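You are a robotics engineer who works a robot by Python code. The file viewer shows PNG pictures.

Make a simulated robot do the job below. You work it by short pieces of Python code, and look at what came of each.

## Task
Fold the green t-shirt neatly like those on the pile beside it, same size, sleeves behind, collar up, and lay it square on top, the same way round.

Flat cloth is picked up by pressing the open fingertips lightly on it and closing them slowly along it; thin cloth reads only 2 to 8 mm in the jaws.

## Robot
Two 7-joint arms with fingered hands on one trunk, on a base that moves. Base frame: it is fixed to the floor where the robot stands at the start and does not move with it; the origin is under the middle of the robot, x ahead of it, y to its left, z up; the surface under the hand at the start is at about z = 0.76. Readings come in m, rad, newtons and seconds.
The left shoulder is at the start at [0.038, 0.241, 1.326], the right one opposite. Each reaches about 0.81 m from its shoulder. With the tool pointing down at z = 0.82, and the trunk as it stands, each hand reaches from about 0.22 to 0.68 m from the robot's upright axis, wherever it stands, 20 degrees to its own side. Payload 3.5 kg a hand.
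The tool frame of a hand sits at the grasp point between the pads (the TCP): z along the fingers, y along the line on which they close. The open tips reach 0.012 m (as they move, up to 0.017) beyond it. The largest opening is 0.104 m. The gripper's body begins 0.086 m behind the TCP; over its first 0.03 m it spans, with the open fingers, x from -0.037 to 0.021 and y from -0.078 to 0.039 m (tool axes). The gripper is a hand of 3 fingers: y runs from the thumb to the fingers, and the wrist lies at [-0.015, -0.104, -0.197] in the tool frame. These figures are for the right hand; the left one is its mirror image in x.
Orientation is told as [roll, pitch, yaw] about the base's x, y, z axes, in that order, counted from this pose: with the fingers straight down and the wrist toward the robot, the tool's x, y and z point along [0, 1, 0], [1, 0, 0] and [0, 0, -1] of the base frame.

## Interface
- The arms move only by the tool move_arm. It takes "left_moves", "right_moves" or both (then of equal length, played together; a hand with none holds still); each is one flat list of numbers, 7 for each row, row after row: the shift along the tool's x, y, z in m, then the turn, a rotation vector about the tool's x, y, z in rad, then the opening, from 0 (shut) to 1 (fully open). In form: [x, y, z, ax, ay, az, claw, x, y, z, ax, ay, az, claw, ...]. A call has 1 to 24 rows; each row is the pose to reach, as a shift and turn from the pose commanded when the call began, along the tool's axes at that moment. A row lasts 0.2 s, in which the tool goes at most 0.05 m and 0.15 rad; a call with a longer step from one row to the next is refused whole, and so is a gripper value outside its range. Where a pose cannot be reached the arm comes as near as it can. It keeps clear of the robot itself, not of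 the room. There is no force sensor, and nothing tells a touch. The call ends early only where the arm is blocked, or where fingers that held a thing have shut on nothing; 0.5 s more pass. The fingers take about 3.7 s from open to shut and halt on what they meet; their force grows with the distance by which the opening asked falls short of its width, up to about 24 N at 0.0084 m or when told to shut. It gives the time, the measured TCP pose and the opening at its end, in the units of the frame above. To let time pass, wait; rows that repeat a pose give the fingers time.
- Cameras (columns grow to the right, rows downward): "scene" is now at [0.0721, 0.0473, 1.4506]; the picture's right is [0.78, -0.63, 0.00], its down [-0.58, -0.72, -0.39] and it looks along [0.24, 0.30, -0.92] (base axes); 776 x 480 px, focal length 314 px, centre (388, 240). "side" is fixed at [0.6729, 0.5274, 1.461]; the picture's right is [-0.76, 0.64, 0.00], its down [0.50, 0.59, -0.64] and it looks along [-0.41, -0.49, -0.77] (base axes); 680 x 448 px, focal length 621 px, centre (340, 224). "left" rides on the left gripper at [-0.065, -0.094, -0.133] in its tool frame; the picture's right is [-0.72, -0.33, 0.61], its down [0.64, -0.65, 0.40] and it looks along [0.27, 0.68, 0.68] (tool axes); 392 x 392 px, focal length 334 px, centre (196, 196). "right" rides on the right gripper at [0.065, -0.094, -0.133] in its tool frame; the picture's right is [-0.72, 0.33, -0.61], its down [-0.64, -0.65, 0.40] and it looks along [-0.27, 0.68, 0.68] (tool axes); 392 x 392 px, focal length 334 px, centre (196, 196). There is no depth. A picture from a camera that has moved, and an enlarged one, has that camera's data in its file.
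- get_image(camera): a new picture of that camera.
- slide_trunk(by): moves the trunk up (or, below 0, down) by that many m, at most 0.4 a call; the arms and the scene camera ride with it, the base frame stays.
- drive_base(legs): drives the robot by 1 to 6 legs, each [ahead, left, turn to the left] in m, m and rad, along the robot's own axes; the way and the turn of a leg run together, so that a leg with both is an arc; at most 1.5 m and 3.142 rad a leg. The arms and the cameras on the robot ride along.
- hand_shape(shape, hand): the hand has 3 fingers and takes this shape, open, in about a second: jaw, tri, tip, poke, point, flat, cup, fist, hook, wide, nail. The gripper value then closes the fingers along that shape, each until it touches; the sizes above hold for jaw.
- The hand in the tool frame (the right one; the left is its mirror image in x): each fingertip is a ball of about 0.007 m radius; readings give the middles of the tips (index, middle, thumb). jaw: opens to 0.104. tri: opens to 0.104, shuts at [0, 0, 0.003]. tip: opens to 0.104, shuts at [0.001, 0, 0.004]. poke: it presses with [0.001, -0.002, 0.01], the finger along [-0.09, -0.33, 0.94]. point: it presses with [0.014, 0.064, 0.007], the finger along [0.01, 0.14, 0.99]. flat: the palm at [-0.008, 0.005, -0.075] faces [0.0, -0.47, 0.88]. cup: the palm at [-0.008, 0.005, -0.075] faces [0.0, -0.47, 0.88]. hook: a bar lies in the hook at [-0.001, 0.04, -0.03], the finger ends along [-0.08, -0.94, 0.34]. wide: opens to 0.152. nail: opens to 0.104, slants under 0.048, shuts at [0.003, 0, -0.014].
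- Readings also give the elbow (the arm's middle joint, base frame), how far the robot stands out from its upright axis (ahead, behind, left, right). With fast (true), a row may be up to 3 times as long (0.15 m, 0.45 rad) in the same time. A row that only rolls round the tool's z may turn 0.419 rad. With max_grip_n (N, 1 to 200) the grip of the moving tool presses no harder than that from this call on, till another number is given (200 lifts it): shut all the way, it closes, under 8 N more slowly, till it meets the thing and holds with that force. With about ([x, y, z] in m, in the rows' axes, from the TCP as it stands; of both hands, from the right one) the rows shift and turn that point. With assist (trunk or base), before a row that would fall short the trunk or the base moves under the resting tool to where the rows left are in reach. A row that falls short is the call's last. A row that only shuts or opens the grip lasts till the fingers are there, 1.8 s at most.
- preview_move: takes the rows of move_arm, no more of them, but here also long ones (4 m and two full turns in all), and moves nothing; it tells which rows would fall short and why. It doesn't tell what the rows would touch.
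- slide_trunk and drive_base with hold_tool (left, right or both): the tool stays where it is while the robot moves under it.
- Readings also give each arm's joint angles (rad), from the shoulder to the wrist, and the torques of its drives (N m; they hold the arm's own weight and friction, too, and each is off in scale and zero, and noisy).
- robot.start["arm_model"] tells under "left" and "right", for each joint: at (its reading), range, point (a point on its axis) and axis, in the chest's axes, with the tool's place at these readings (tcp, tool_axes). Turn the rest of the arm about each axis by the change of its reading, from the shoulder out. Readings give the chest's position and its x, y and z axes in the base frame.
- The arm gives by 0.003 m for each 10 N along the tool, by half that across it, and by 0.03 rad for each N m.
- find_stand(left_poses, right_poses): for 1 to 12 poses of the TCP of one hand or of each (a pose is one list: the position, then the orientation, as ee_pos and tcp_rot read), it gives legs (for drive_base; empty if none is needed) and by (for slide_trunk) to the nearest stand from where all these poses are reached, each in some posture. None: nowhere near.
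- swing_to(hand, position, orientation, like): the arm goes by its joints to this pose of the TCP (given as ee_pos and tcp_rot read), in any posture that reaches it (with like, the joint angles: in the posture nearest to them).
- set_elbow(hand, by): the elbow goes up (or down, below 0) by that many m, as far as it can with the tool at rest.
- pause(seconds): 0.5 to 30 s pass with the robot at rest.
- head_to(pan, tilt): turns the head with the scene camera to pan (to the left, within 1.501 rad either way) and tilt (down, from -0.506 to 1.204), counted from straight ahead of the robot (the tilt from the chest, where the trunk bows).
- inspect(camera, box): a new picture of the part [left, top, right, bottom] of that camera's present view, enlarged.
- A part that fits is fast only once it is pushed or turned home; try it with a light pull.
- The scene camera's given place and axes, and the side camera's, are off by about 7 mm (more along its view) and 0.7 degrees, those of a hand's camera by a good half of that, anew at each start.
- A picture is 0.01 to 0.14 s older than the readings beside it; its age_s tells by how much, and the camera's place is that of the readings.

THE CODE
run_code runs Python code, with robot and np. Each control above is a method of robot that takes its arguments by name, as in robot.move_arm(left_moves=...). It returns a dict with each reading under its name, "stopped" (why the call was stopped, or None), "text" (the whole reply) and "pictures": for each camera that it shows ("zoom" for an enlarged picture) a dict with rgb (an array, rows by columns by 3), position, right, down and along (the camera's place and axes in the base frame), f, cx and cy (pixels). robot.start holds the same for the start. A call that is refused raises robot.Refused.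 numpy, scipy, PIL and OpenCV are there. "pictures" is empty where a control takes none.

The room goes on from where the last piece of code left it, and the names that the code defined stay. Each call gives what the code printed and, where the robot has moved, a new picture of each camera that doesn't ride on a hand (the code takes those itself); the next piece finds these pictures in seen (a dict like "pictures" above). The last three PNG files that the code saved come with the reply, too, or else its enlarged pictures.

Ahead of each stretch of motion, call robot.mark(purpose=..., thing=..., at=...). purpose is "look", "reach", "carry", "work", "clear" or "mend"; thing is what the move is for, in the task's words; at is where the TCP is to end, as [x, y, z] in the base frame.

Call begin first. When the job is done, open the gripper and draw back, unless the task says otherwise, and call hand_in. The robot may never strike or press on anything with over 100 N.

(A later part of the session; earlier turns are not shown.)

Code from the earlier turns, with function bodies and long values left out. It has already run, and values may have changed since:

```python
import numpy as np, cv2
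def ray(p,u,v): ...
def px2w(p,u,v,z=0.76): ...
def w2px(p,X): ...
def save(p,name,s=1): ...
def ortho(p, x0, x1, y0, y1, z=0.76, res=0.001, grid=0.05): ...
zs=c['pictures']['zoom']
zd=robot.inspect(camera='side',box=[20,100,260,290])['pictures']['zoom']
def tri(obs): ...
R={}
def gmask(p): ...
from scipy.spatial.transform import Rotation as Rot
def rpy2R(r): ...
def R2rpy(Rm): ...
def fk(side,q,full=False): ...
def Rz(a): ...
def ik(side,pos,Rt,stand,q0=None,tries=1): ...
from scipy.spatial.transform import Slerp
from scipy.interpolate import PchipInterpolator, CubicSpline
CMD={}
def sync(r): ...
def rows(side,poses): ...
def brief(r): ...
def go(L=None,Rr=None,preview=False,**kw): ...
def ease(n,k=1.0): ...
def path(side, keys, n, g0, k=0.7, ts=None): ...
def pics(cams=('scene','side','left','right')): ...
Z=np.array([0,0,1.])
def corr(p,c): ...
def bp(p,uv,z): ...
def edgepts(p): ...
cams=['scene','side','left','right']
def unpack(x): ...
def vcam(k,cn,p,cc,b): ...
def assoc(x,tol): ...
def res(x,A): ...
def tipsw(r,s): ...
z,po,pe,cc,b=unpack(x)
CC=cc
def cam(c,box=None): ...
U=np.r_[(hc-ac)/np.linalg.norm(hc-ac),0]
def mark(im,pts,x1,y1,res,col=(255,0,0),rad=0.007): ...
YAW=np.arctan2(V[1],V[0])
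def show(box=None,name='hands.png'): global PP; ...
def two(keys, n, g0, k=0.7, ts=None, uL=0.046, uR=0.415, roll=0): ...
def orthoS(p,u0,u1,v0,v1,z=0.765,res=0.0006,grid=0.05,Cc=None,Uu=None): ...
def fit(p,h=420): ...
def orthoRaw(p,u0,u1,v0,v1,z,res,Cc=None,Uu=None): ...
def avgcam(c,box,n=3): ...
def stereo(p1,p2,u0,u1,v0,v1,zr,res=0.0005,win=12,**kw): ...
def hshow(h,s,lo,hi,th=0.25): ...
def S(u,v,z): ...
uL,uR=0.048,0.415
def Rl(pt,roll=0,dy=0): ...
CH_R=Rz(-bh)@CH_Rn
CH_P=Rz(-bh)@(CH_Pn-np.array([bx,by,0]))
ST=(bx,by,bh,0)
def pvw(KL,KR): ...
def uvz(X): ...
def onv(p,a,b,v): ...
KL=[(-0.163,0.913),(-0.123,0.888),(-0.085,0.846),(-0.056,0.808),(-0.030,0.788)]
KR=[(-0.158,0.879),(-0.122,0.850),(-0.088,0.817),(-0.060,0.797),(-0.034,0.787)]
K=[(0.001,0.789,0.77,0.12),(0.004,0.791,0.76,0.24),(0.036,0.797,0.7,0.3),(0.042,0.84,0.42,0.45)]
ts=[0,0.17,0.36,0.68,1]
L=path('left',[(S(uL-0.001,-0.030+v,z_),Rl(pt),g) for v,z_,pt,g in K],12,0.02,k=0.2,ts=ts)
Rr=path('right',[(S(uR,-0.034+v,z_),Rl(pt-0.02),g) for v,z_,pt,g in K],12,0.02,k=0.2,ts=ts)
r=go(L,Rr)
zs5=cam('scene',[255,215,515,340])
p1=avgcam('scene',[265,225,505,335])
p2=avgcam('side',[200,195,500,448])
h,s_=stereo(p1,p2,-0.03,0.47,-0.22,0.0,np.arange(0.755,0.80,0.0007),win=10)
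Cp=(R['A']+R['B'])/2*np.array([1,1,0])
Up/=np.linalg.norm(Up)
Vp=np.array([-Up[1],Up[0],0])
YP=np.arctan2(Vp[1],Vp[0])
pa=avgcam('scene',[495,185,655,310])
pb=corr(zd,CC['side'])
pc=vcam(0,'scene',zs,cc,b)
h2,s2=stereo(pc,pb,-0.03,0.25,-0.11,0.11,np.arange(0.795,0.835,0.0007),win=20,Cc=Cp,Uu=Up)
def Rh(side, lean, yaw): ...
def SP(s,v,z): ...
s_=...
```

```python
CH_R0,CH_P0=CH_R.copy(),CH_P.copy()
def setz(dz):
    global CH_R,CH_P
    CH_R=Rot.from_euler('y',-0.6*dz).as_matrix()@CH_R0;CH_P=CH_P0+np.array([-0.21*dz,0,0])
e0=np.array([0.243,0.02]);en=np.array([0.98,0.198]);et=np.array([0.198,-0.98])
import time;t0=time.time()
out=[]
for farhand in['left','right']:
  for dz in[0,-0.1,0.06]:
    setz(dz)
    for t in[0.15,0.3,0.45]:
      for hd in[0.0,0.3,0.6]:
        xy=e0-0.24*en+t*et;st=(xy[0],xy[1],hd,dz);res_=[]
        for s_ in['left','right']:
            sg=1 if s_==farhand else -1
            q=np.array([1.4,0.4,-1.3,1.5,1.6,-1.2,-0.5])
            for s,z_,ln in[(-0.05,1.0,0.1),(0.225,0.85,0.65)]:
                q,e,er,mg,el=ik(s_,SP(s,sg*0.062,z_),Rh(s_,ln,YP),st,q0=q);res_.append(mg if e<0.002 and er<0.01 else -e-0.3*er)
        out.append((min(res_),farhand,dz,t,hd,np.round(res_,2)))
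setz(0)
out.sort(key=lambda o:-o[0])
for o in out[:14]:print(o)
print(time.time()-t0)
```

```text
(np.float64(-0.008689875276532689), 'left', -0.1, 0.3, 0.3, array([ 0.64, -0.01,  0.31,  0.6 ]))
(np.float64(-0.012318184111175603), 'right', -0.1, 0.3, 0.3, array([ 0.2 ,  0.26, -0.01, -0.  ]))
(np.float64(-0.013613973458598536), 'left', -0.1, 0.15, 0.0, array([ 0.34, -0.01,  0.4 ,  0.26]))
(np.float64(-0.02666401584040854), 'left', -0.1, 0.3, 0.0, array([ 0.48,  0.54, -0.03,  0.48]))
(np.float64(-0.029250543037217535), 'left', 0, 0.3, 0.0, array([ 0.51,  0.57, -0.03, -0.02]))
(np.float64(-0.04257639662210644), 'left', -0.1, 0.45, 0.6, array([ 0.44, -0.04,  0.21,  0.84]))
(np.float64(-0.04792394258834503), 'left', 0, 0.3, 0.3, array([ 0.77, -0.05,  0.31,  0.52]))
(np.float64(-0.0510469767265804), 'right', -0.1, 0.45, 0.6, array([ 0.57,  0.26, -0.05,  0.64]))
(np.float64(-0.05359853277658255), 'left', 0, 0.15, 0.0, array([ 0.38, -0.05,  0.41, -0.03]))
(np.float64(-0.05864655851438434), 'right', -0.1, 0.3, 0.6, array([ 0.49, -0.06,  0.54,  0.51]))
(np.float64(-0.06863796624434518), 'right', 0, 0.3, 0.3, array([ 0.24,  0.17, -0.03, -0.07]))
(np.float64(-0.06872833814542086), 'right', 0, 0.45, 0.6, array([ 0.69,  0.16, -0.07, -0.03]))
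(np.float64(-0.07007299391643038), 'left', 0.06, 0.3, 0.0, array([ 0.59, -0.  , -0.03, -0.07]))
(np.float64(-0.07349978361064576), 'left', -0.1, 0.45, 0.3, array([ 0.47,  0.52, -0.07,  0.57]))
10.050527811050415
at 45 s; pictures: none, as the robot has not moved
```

```python
out=[]
for farhand in['left','right']:
  for dz in[0,-0.05,-0.1]:
    setz(dz)
    for t in[0.22,0.28,0.34,0.40,0.46]:
      for hd in[-0.1,0.05,0.2,0.35,0.5]:
        xy=e0-0.23*en+t*et;st=(xy[0],xy[1],hd,dz);res_=[]
        for s_ in['left','right']:
            sg=1 if s_==farhand else -1
            q=np.array([1.4,0.4,-1.3,1.5,1.6,-1.2,-0.5])
            for s,z_,ln in[(-0.05,1.0,0.1),(0.2,0.85,0.6 if s_=='left' else 0.65),(0.235,0.86,0.45 if s_=='left' else 0.55)]:
                q,e,er,mg,el=ik(s_,SP(s,sg*0.062,z_),Rh(s_,ln,YP),st,q0=q);res_.append(mg if e<0.002 and er<0.01 else -e-0.3*er)
        out.append((round(min(res_),3),farhand,dz,t,hd,np.round(res_,2)))
setz(0)
out.sort(key=lambda o:-o[0])
for o in out[:20]:print(o)
for o in [o for o in out if o[2]==0][:6]:print(o)
```

```text
(np.float64(0.26), 'left', 0, 0.22, 0.05, array([0.41, 0.36, 0.37, 0.26, 0.34, 0.36]))
(np.float64(0.26), 'left', -0.05, 0.22, 0.05, array([0.37, 0.47, 0.47, 0.26, 0.44, 0.43]))
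(np.float64(0.253), 'left', -0.1, 0.22, 0.05, array([0.37, 0.53, 0.52, 0.25, 0.48, 0.46]))
(np.float64(0.252), 'left', -0.05, 0.28, 0.2, array([0.56, 0.38, 0.38, 0.25, 0.58, 0.57]))
(np.float64(0.248), 'left', 0, 0.28, 0.2, array([0.6 , 0.25, 0.26, 0.25, 0.53, 0.53]))
(np.float64(0.247), 'left', -0.1, 0.28, 0.2, array([0.55, 0.45, 0.44, 0.25, 0.62, 0.59]))
(np.float64(0.245), 'left', -0.05, 0.34, 0.35, array([0.68, 0.25, 0.25, 0.24, 0.7 , 0.69]))
(np.float64(0.243), 'left', -0.1, 0.34, 0.35, array([0.61, 0.34, 0.33, 0.24, 0.73, 0.71]))
(np.float64(0.198), 'left', -0.1, 0.22, 0.2, array([0.5 , 0.2 , 0.2 , 0.44, 0.54, 0.52]))
(np.float64(0.198), 'right', -0.1, 0.34, 0.5, array([0.39, 0.24, 0.24, 0.2 , 0.59, 0.58]))
(np.float64(0.179), 'right', -0.1, 0.28, 0.35, array([0.19, 0.27, 0.26, 0.18, 0.47, 0.45]))
(np.float64(0.174), 'right', -0.05, 0.34, 0.5, array([0.4 , 0.22, 0.22, 0.17, 0.54, 0.54]))
(np.float64(0.162), 'right', -0.05, 0.28, 0.35, array([0.19, 0.24, 0.24, 0.16, 0.21, 0.37]))
(np.float64(0.152), 'left', -0.1, 0.4, 0.5, array([0.53, 0.16, 0.15, 0.24, 0.83, 0.81]))
(np.float64(0.084), 'left', -0.1, 0.28, 0.35, array([0.66, 0.09, 0.08, 0.44, 0.69, 0.64]))
(np.float64(0.07), 'left', -0.05, 0.22, -0.1, array([0.26, 0.62, 0.71, 0.07, 0.31, 0.3 ]))
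(np.float64(0.064), 'left', -0.1, 0.22, -0.1, array([0.26, 0.58, 0.66, 0.06, 0.4 , 0.38]))
(np.float64(0.063), 'left', -0.05, 0.22, 0.2, array([0.51, 0.06, 0.07, 0.45, 0.5 , 0.5 ]))
(np.float64(0.055), 'left', -0.05, 0.28, 0.05, array([0.44, 0.62, 0.68, 0.05, 0.52, 0.51]))
(np.float64(0.052), 'left', -0.1, 0.28, 0.05, array([0.44, 0.58, 0.66, 0.05, 0.57, 0.54]))
(np.float64(0.26), 'left', 0, 0.22, 0.05, array([0.41, 0.36, 0.37, 0.26, 0.34, 0.36]))
(np.float64(0.248), 'left', 0, 0.28, 0.2, array([0.6 , 0.25, 0.26, 0.25, 0.53, 0.53]))
(np.float64(0.051), 'left', 0, 0.28, 0.05, array([0.47, 0.6 , 0.6 , 0.05, 0.37, 0.44]))
(np.float64(0.025), 'left', 0, 0.34, 0.2, array([0.7 , 0.49, 0.5 , 0.03, 0.52, 0.61]))
(np.float64(0.0), 'left', 0, 0.4, 0.35, array([0.68, 0.31, 0.33, 0.  , 0.58, 0.68]))
(np.float64(-0.008), 'left', 0, 0.34, 0.35, array([ 0.74, -0.01, -0.01,  0.24,  0.66,  0.66]))
at 45 s; pictures: none, as the robot has not moved
```

```python
uM=0.221;vF,vN=-0.049,-0.170;G=0.65
def Rh2(side,lean,yaw):
    return Rh(side,lean,yaw)@Rot.from_rotvec([0.010,0,0]).as_matrix()
# level the tips: thumb is ~1 mm shorter
for sg in(1,-1):
    Rt_=Rh('left',0,YAW)@Rot.from_rotvec([0.010*sg,0,0]).as_matrix();print(sg,(Rt_@np.array([0,-0.04,0.003]))[2],(Rt_@np.array([0,0.04,0.004]))[2])
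def Rh2(side,lean,yaw): return Rh(side,lean,yaw)@Rot.from_rotvec([-0.010,0,0]).as_matrix()
RL,RR=Rh2('left',0,YAW),Rh2('right',0,YAW)
L=path('left',[(S(0.15,-0.025,0.845),Slerp([0,1],Rot.from_matrix([CMD['left'][1],RL]))(0.62).as_matrix(),0.58),(S(uM,vF,0.805),RL,G),(S(uM,vF,0.7755),RL,G)],21,0.45,k=0.6,ts=[0,0.45,0.78,1])
Rr=path('right',[(S(0.30,-0.11,0.845),Slerp([0,1],Rot.from_matrix([CMD['right'][1],RR]))(0.62).as_matrix(),0.58),(S(uM,vN,0.805),RR,G),(S(uM,vN,0.7755),RR,G)],21,0.45,k=0.6,ts=[0,0.45,0.78,1])
for T in(L,Rr): print(max(np.linalg.norm(Rot.from_matrix(T[i][1].T@T[i+1][1]).as_rotvec()) for i in range(len(T)-1)))
pv=go(L,Rr,preview=True)
```

```text
1 -0.002599856667883329 -0.004399793335033327
-1 -0.0033998433346166626 -0.0035998066682999944
0.13432351170842835
0.1339843309027475
every row is in reach
left fingertips at the last pose, as now bent (base frame): [[0.438, 0.248, 0.771], [0.455, 0.25, 0.771], [0.437, 0.309, 0.771]]
right fingertips at the last pose, as now bent (base frame): [[0.313, 0.295, 0.771], [0.33, 0.298, 0.771], [0.326, 0.235, 0.771]]
at 45 s; pictures: scene, side
```

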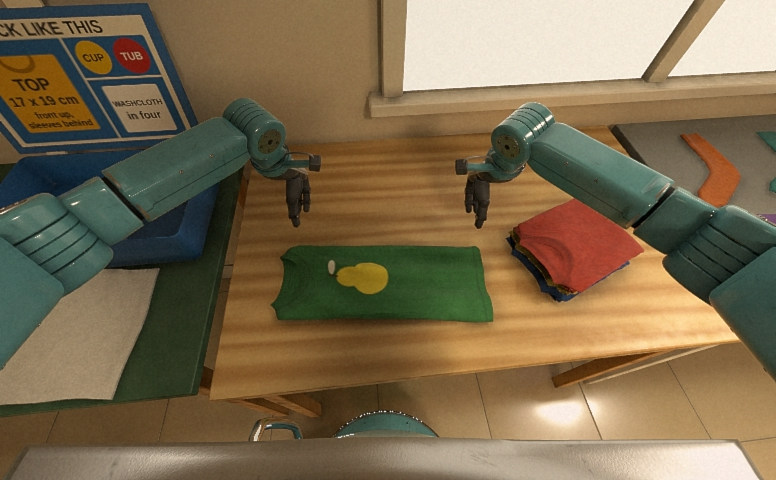

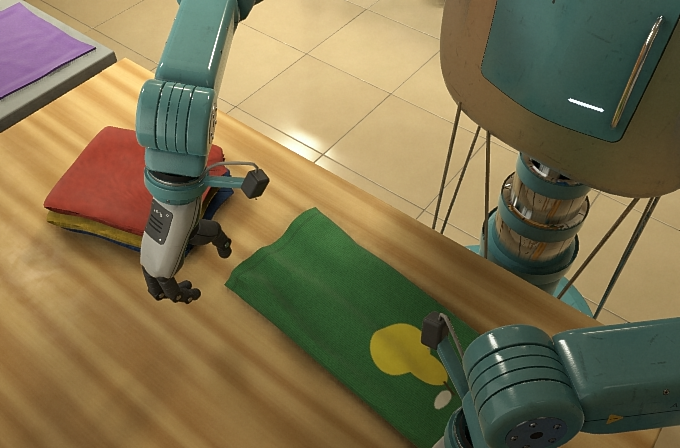

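```python
robot.mark(purpose='reach',thing='green t-shirt, both edges at half length',at=list(L[-1][0]))
r=go(L,Rr)
print([uvz(X) for X in tipsw(r,'left')],[uvz(X) for X in tipsw(r,'right')],r['left_joint angles'],r['right_joint angles'])
show([280,230,540,430])
```

```text
t 49.6 stopped None
  left [0.4403, 0.2792, 0.7758] [-0.003, -0.009, -1.463] w 0.0677 d [-0.0009 -0.0005  0.0003] tq [10.1, -1.72, 4.35, 2.84, 0.26, 0.14, 0.11]
  right [0.3225, 0.2671, 0.7758] [-0.005, -0.009, 1.676] w 0.0663 d [0.0016 0.0004 0.0003] tq [8.42, 0.19, 3.46, 2.36, 0.18, 0.25, 0.09]
[array([ 0.2621, -0.0558,  0.7721]), array([ 0.2617, -0.039 ,  0.7721]), array([ 0.1799, -0.0496,  0.7728])] [array([ 0.1804, -0.1746,  0.7716]), array([ 0.1796, -0.157 ,  0.7726]), array([ 0.2624, -0.1681,  0.7728])] [0.977, 0.246, -1.211, 1.1, 1.449, -0.974, -1.004] [0.888, 0.456, -1.407, 1.676, 1.131, -0.84, -0.483]
at 50 s; pictures: scene, side, hands.png, z.png
```

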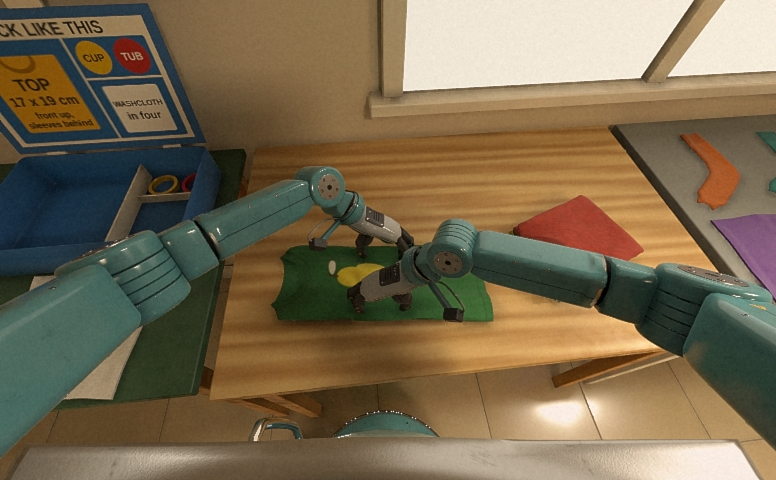

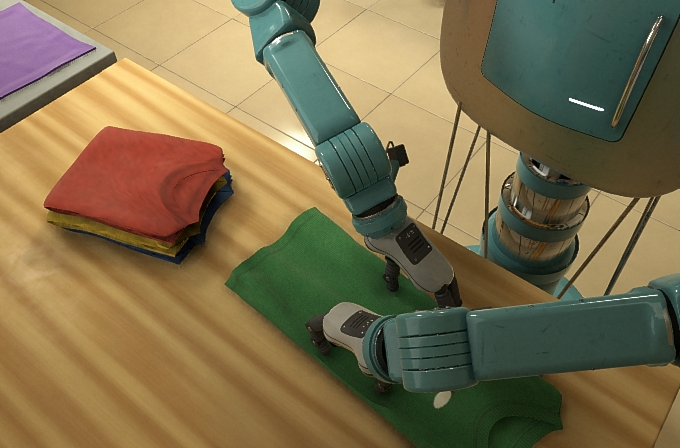

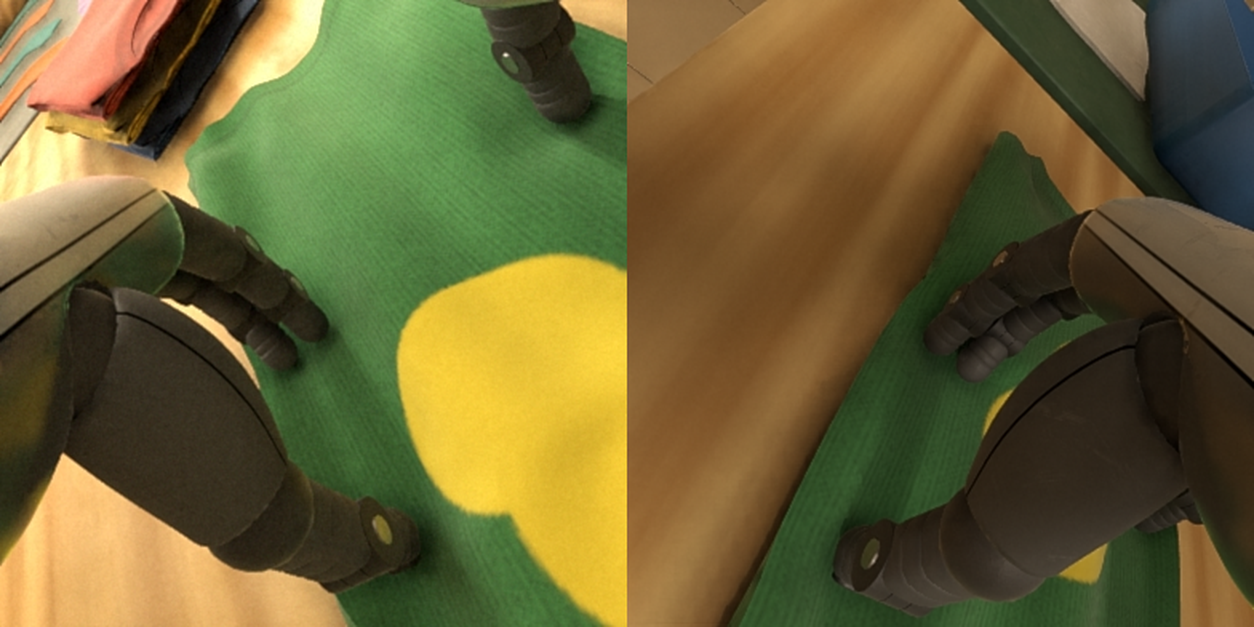

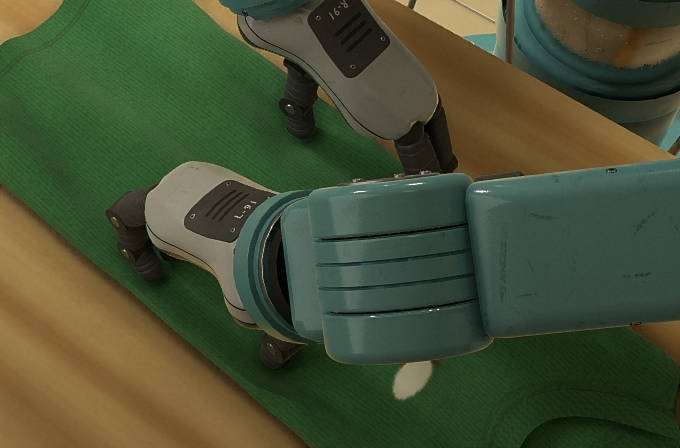

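```python
robot.mark(purpose='work',thing='green t-shirt, pinch at half length',at=list(S(uM,vF,0.774)))
gs=[G]+list(np.linspace(G,0,14)[1:])+[0]
r=go([(S(uM,vF,0.774),RL,g) for g in gs],[(S(uM,vN,0.774),RR,g) for g in gs])
print(r['left_fingertips'],r['right_fingertips'])
show([280,230,540,430])
save(fit(cam('scene',[290,220,480,335]),500),'c.png')
```

```text
t 55.9 stopped None
  left [0.4401, 0.278, 0.7754] [-0.002, -0.014, -1.464] w 0.0121 d [-0.0011 -0.0017  0.0014] tq [9.19, 0.8, 3.96, 2.3, -0.08, 0.05, -0.03]
  right [0.3225, 0.2664, 0.7745] [-0.005, -0.009, 1.676] w 0.0137 d [ 0.0016 -0.0003  0.0005] tq [8.39, 0.57, 2.76, 1.78, 0.11, 0.12, 0.07]
[[-0.0063, 0.011, 0.003], [0.0111, 0.0122, 0.0027], [-0.0013, -0.0072, 0.0012]] [[0.0041, 0.0127, 0.0021], [-0.0099, 0.0129, 0.0021], [0.0008, -0.0067, 0.0007]]
at 57 s; pictures: scene, side, hands.png, z.png, c.png
```

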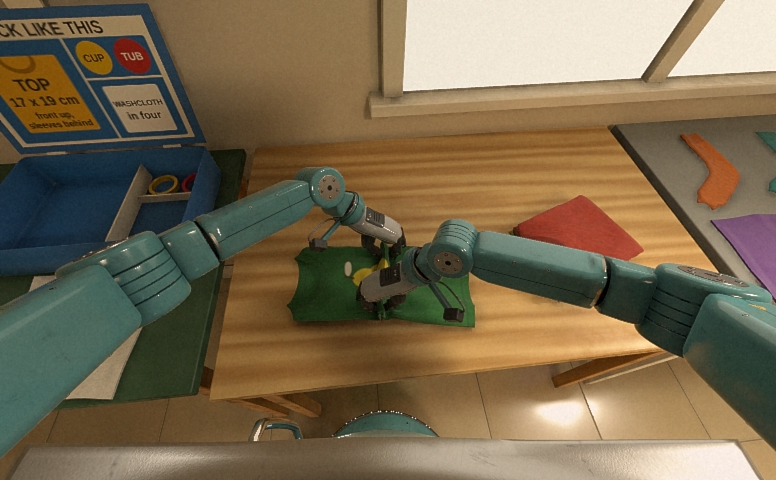

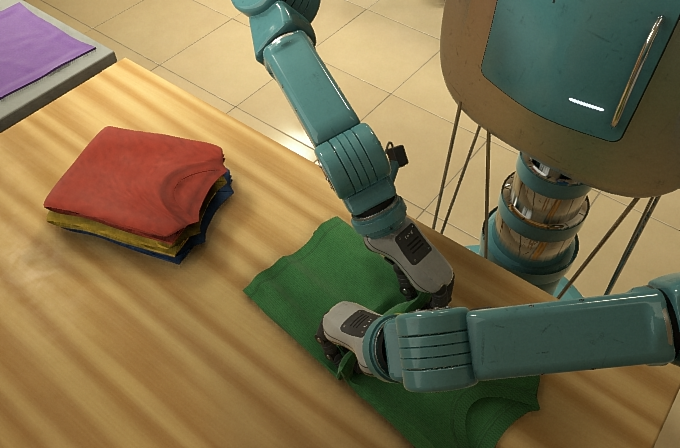

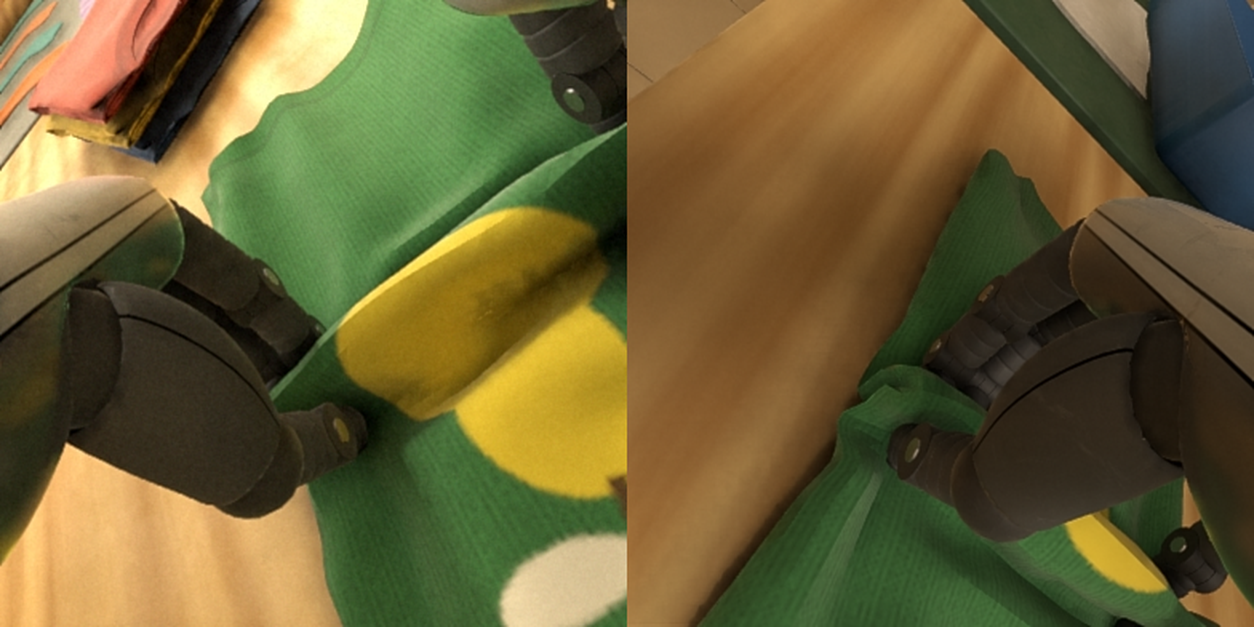

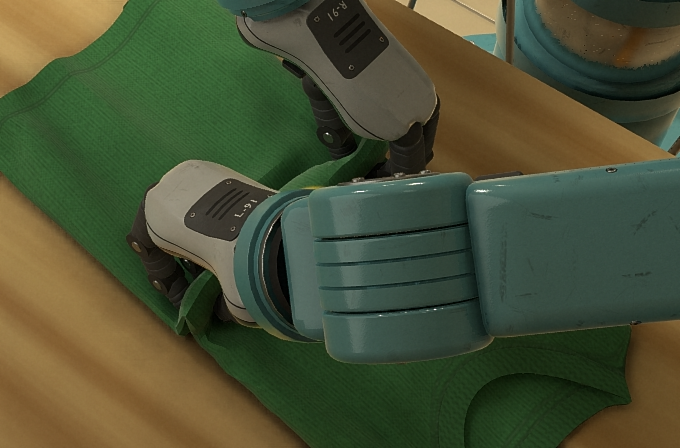

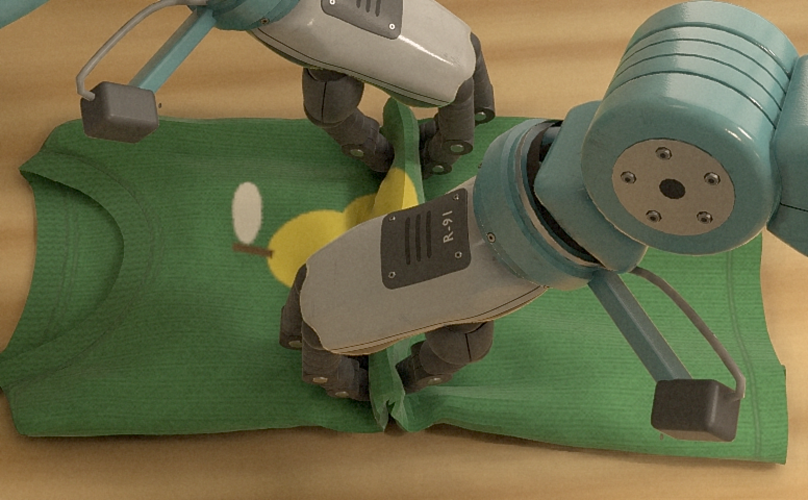

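```python
HS=(vF-vN)/2;vM=(vF+vN)/2
def bi(c,yaw,lL,lR,gL=0,gR=None,hs=HS):
    Vv=np.array([np.cos(yaw),np.sin(yaw),0]);gR=gL if gR is None else gR
    return (np.array(c)+hs*Vv,Rh2('left',lL,yaw),gL),(np.array(c)-hs*Vv,Rh2('right',lR,yaw),gR)
def bipath(keys,ts,n,k=0.7):
    # keys: rows of x,y,z,yaw,leanL,leanR,g,hs (first = present)
    Kk=PchipInterpolator(ts,np.array(keys,float))(np.clip(ease(n,k),0,1))
    o=[bi(q[:3],q[3],q[4],q[5],q[6],hs=q[7]) for q in Kk]
    return [a for a,b in o],[b for a,b in o]
bx,by,bh=r['robot x, y, heading']
xyF=e0-0.23*en+0.245*et;D=np.r_[xyF-np.array([bx,by]),0];print(xyF,D)
top=SP(-0.06,0,0.992)-D;print(uvz(top))
keys=[[*S(uM,vM,0.774),YAW,0,0,0,HS],[*S(0.205,vM,0.815),YAW,0,0,0,HS-0.0005],[*S(0.135,vM-0.005,0.897),YAW+0.03,0,0,0,HS-0.001],[*S(0.055,vM-0.025,0.962),YAW+0.22,0,0,0,HS-0.001],[*top,YP,0.05,0.05,0,HS-0.001]]
L,Rr=bipath(keys,[0,0.17,0.47,0.74,1],20)
lay=[(-0.06,0.992,0.05,0.05),(0.0,0.995,0.2,0.2),(0.05,0.985,0.35,0.38),(0.09,0.95,0.48,0.52),(0.125,0.912,0.56,0.62),(0.16,0.872,0.6,0.68),(0.185,0.85,0.6,0.7),(0.235,0.86,0.5,0.6),(0.245,0.92,0.25,0.3)]
o=[bi(SP(s,0,z_)-D,YP,a_,b_) for s,z_,a_,b_ in lay]
_=pvw(L[1::2]+[a for a,b in o],Rr[1::2]+[b for a,b in o])
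```

```text
[ 0.0661 -0.2656] [ 0.106  -0.4889  0.    ]
[-0.0187 -0.1698  0.992 ]
every row is in reach
left fingertips at the last pose, as now bent (base frame): [[0.519, 0.275, 0.914], [0.532, 0.284, 0.913], [0.512, 0.292, 0.92]]
right fingertips at the last pose, as now bent (base frame): [[0.408, 0.226, 0.92], [0.42, 0.235, 0.921], [0.421, 0.213, 0.916]]
at 57 s; pictures: scene, side
```

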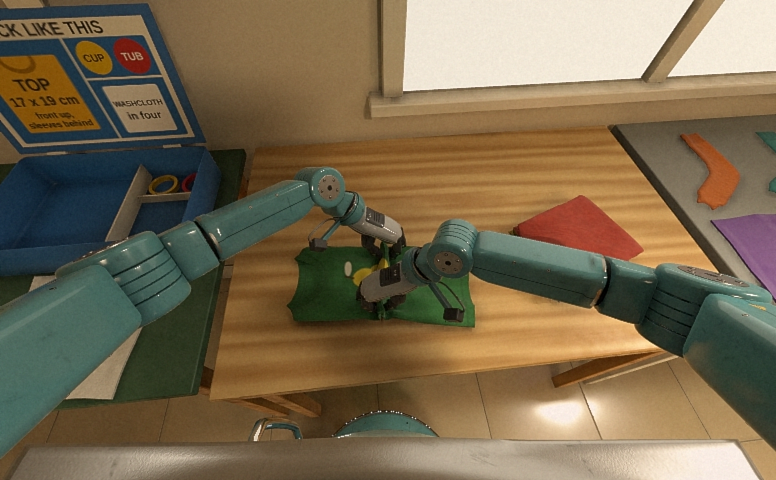

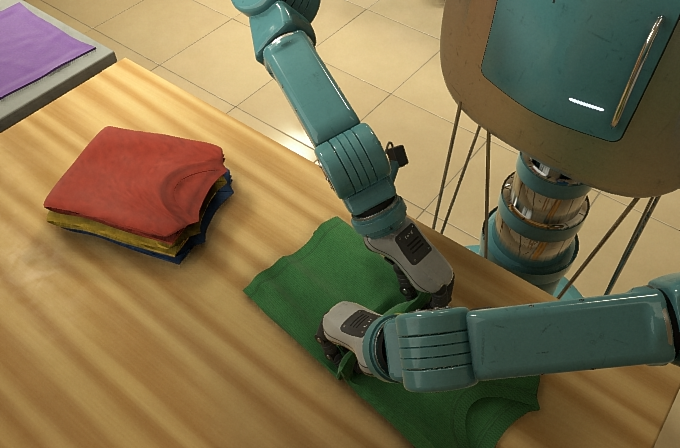

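```python
robot.mark(purpose='carry',thing='green t-shirt, halved, to the pile',at=list(L[-1][0]))
r=go(L,Rr)
show([380,200,680,448])
```

```text
t 61.0 stopped None
  left [0.3441, 0.5387, 0.9909] [-0.005, 0.038, -0.972] w 0.0094 d [-0.0002  0.0001 -0.0011] tq [6.44, 7.98, 7.65, 1.18, 0.17, 0.46, 0.09]
  right [0.2468, 0.4711, 0.9898] [-0.005, -0.059, 2.168] w 0.0095 d [ 0.0007 -0.0003 -0.0022] tq [11.02, -2.13, 5.42, 1.16, 0.42, 0.45, 0.15]
at 64 s; pictures: scene, side, hands.png, z.png
```

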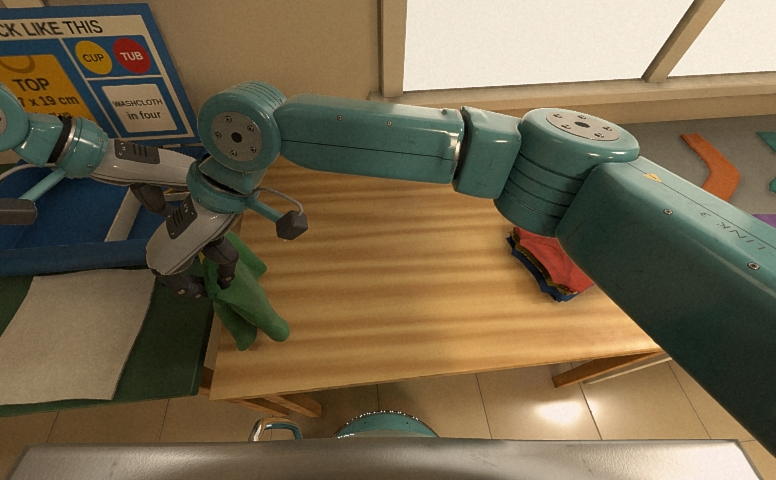

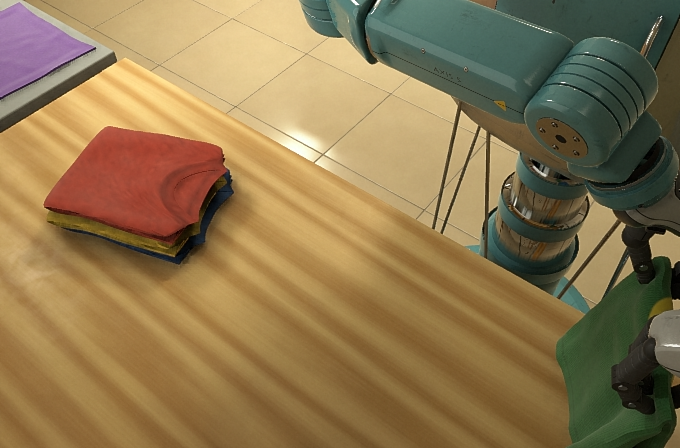

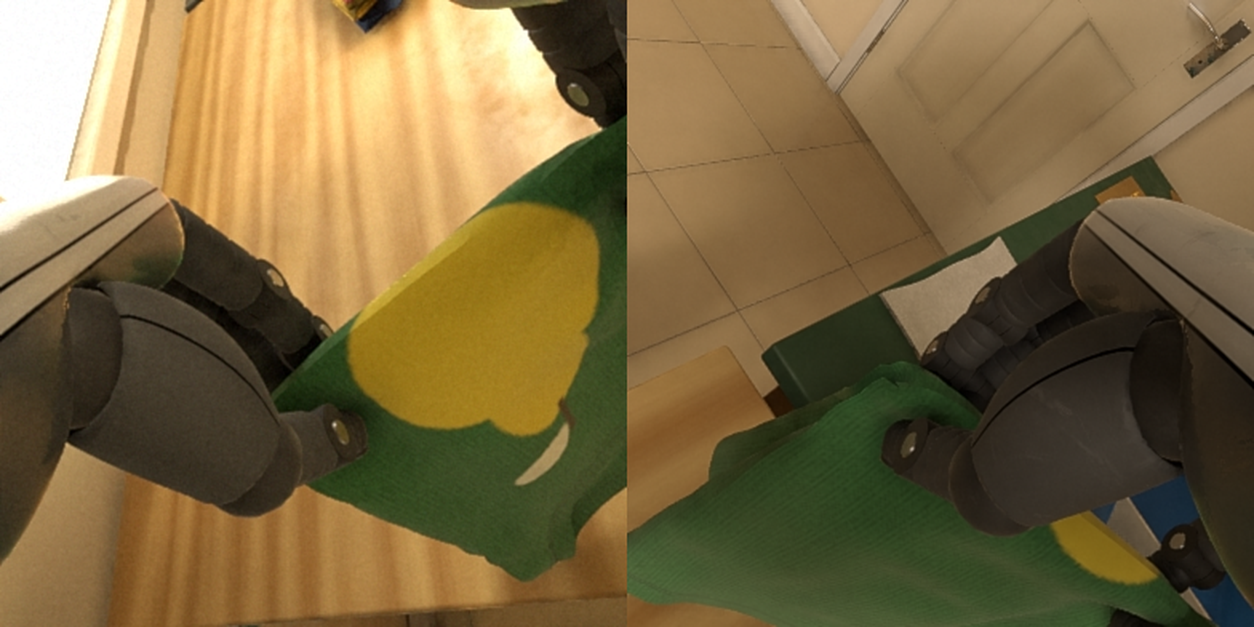

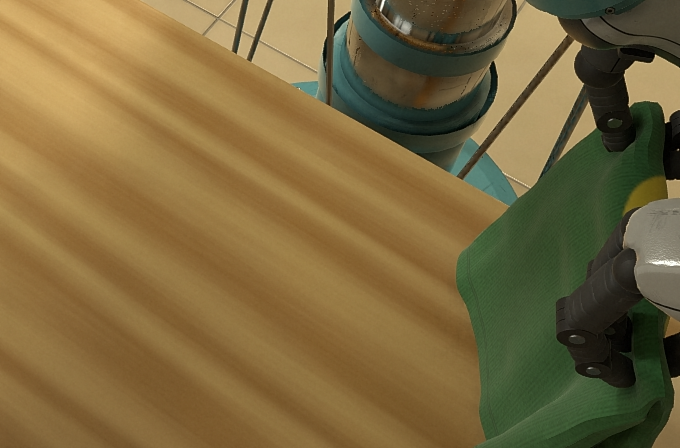

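```python
za=cam('scene',[175,215,315,365]);save(fit(za,700),'a.png')
zb=cam('side',[520,240,680,448]);save(fit(zb,700),'b.png')
PP={c:cam(c) for c in cams};save(np.hstack([fit(PP['left'],650),fit(PP['right'],650)]),'c.png')
rr=robot.get_image(camera='scene');print(rr['text'])
```

```text
taken
at 66 s; pictures: a.png, b.png, c.png
```

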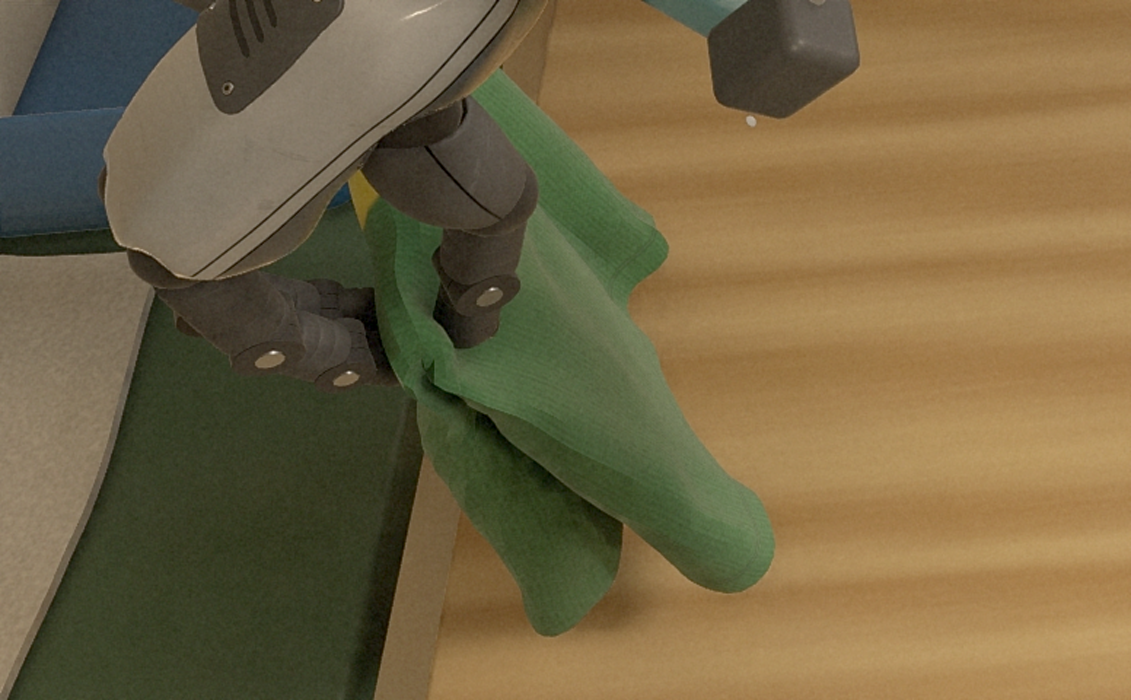

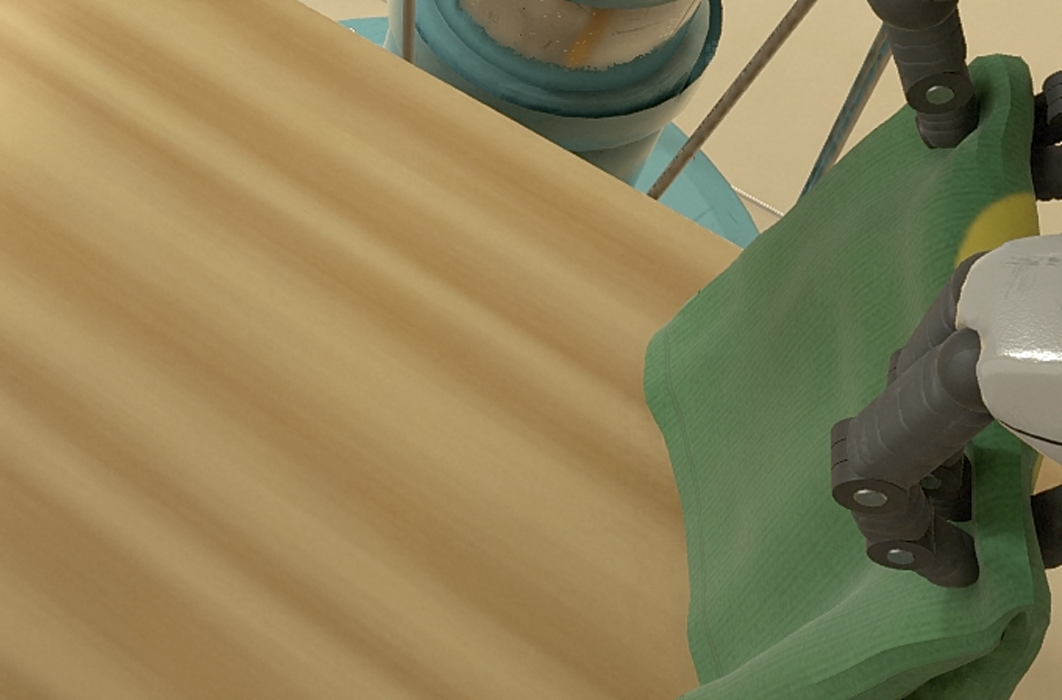

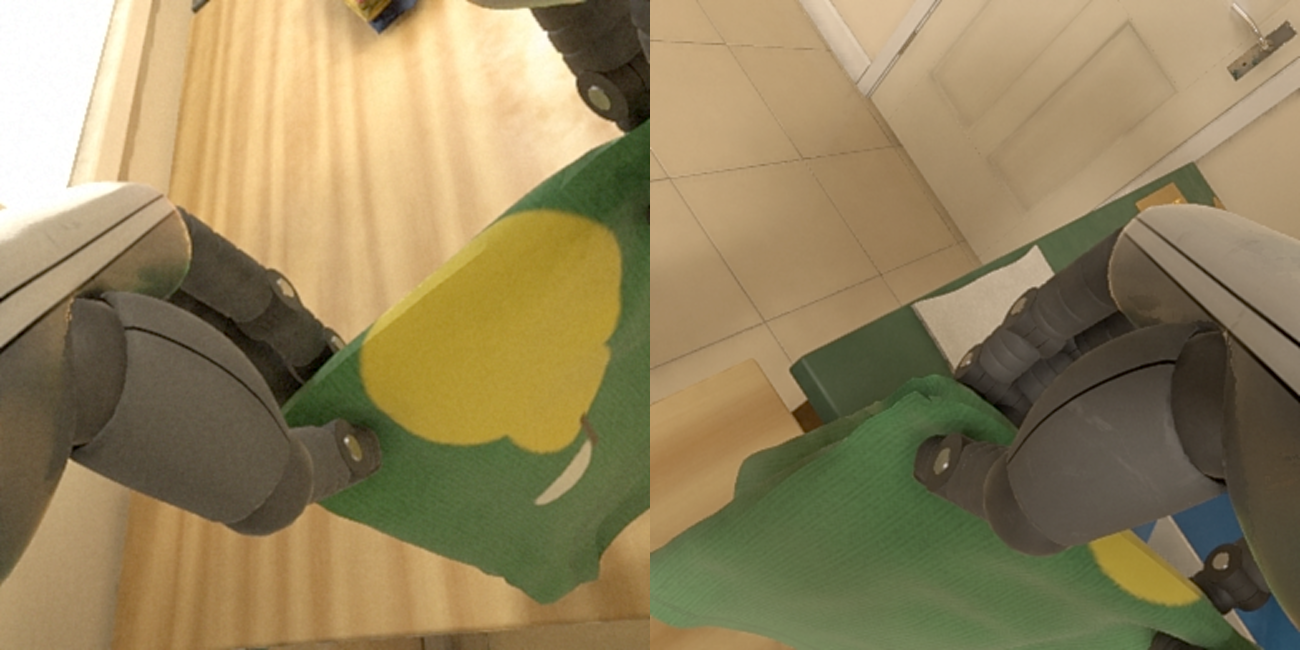

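```python
X,e=tri([(za,765/1.4583,560/1.4583),(zb,647/1.5625,375/1.5625)]);print('hem near',(X-top)@Up,(X-top)@Vp,X[2],e)
pre={s:CMD[s] for s in CMD};rpre=r
d=Rz(-bh)@D
robot.mark(purpose='carry',thing='green t-shirt, halved, to the pile',at=list(SP(-0.06,HS,0.992)))
r=robot.drive_base(legs=[[float(d[0]),float(d[1]),0.0]])
print(r['stopped'],r['robot x, y, heading'])
sync(r);brief(r)
def svz(X): return np.array([(X-Cp)@Up,(X-Cp)@Vp,X[2]])
print(svz(CMD['left'][0]),svz(CMD['right'][0]),YP-np.pi/2,YP+np.pi/2)
show([20,60,380,330])
```

```text
hem near 0.034321410671693905 -0.08256984552919609 0.7856476034677052 [0.0018 0.0018]
None [0.0637, -0.2692, 0.112]
t 69.3 stopped None
  left [0.4494, 0.0485, 0.991] [-0.005, 0.038, -0.976] w 0.0088 d [0. 0. 0.] tq [6.65, 7.78, 7.81, 0.78, 0.18, 0.41, 0.05]
  right [0.3519, -0.0186, 0.9904] [-0.002, -0.054, 2.173] w 0.0095 d [0. 0. 0.] tq [11.53, -2.26, 5.05, 0.79, 0.41, 0.43, 0.14]
[-0.0596  0.0581  0.991 ] [-0.0593 -0.0603  0.9904] -0.9703117085551337 2.1712809450346593
at 72 s; pictures: scene, side, hands.png, z.png
```

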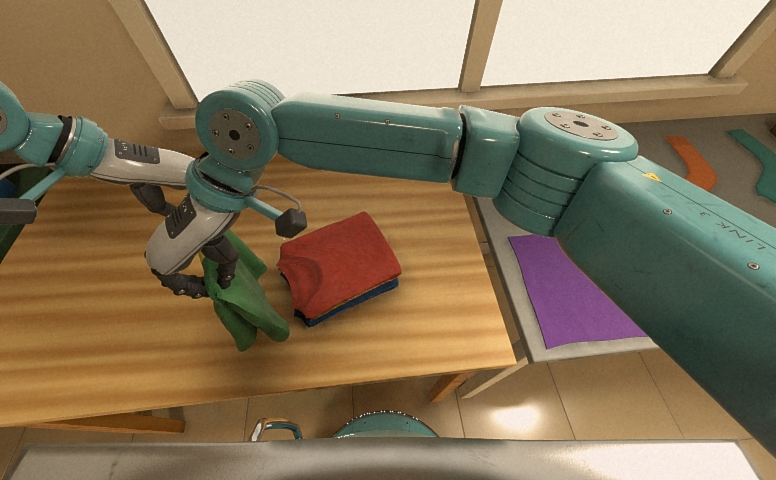

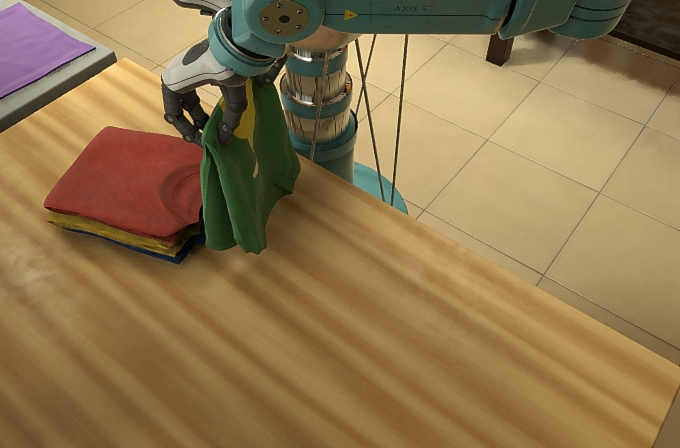

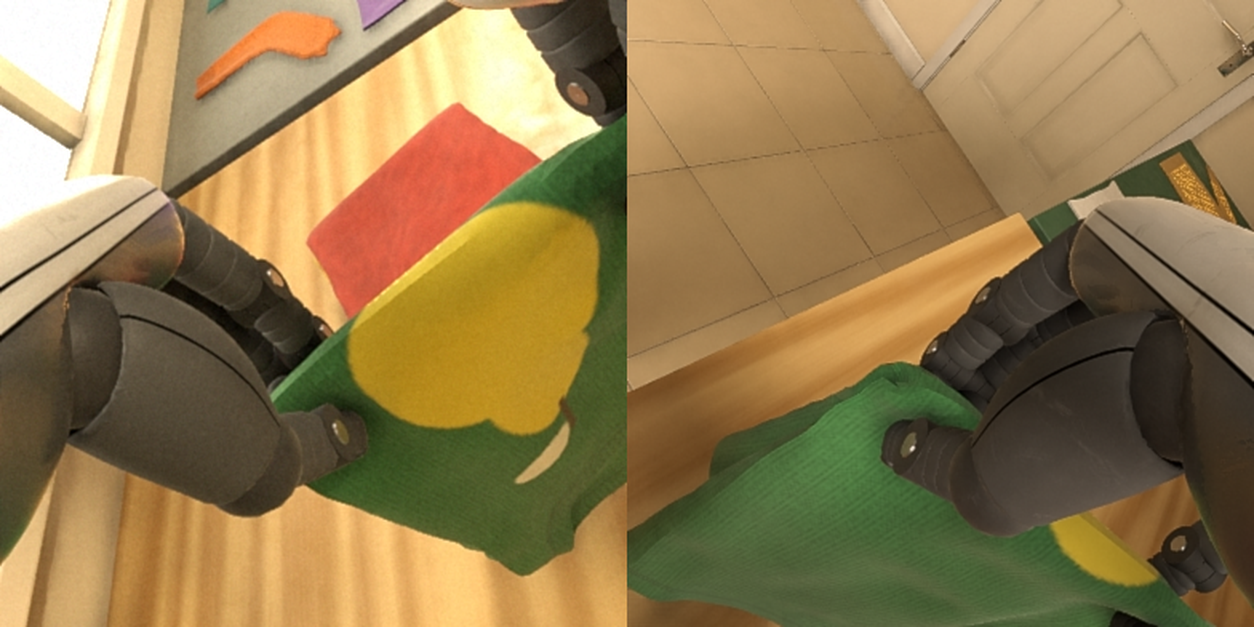

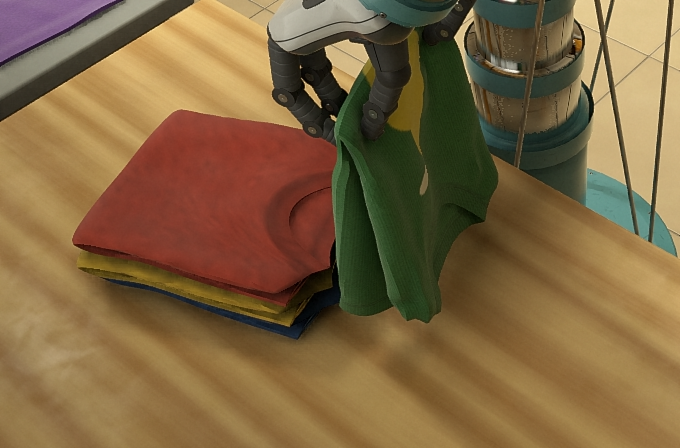

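```python
pa=cam('scene',[200,195,420,360])
save(np.hstack([orthoS(p,-0.12,0.27,-0.14,0.14,z=0.816,res=0.0006,Cc=Cp,Uu=Up) for p in(pa,PP['left'])]),'pile.png')
hs=HS-0.001
lay=[(-0.06,0.992,0.05,0.05),(0.0,0.997,0.2,0.2),(0.055,0.99,0.35,0.38),(0.10,0.958,0.48,0.52),(0.137,0.918,0.56,0.62),(0.167,0.878,0.6,0.68),(0.188,0.853,0.6,0.7)]
keys=[[*SP(s,0,z_),YP,a_,b_,0,hs] for s,z_,a_,b_ in lay]
L,Rr=bipath(keys,[0,0.18,0.35,0.53,0.7,0.87,1],23,k=0.5)
pv=go(L,Rr,preview=True)
```

```text
every row is in reach
left fingertips at the last pose, as now bent (base frame): [[0.589, -0.164, 0.845], [0.603, -0.155, 0.843], [0.587, -0.149, 0.856]]
right fingertips at the last pose, as now bent (base frame): [[0.482, -0.215, 0.858], [0.496, -0.207, 0.858], [0.493, -0.227, 0.848]]
at 75 s; pictures: scene, side, pile.png
```

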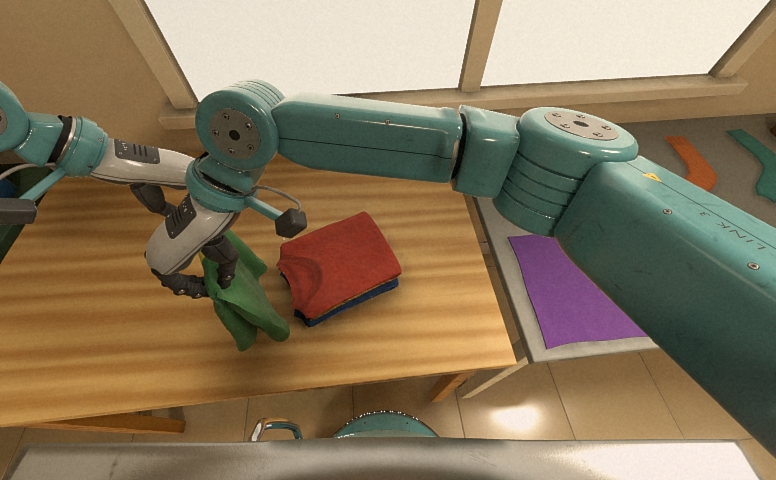

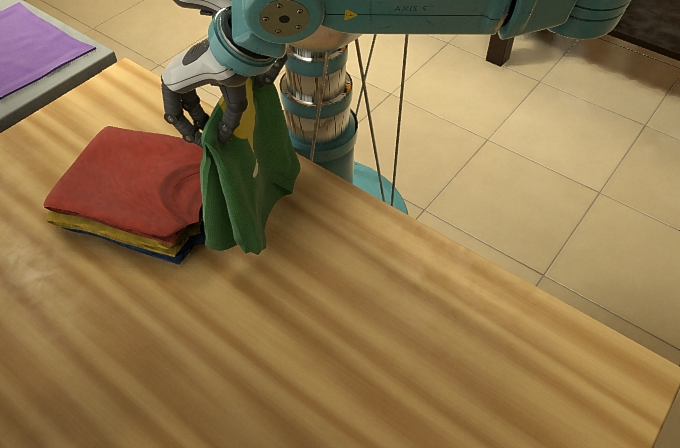

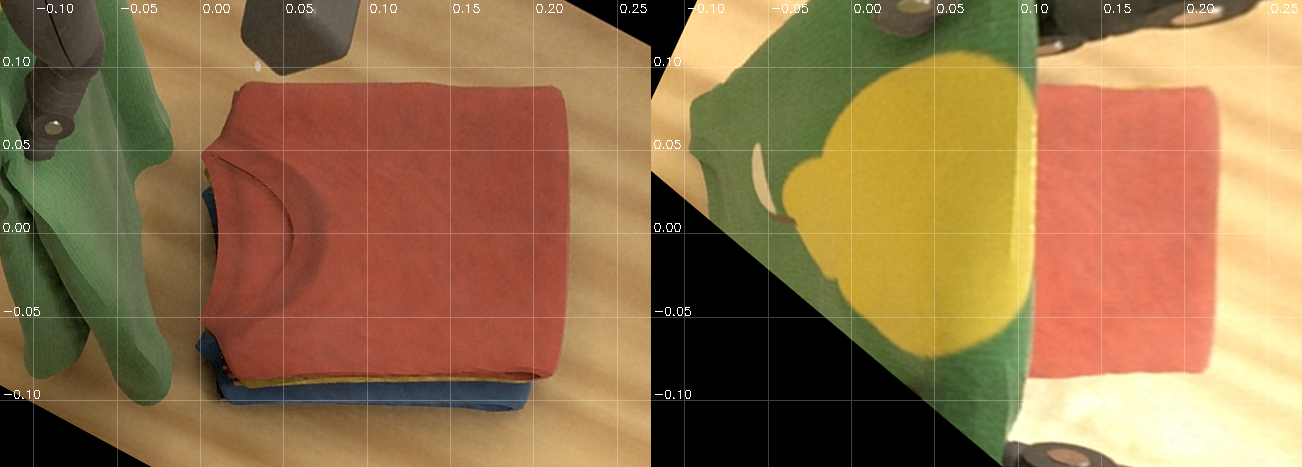

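```python
robot.mark(purpose='carry',thing='green t-shirt, lay it on the pile',at=list(L[-1][0]))
r=go(L[:13],Rr[:13]);print(svz(CMD['left'][0]))
show([20,60,320,290])
save(fit(cam('scene',[220,190,430,350]),560),'c.png')
```

```text
t 78.4 stopped None
  left [0.5478, -0.0919, 0.9464] [0.005, 0.497, -0.965] w 0.0075 d [ 0.0004  0.0002 -0.0004] tq [11.58, 1.17, 7.4, 2.05, -0.04, 0.21, -0.04]
  right [0.4489, -0.1593, 0.9464] [-0.004, -0.564, 2.176] w 0.0092 d [-0.0003 -0.     -0.0004] tq [12.81, -1.1, 4.37, 1.83, 0.87, -0.04, 0.16]
[0.1118 0.0595 0.9468]
at 82 s; pictures: scene, side, hands.png, z.png, c.png
```

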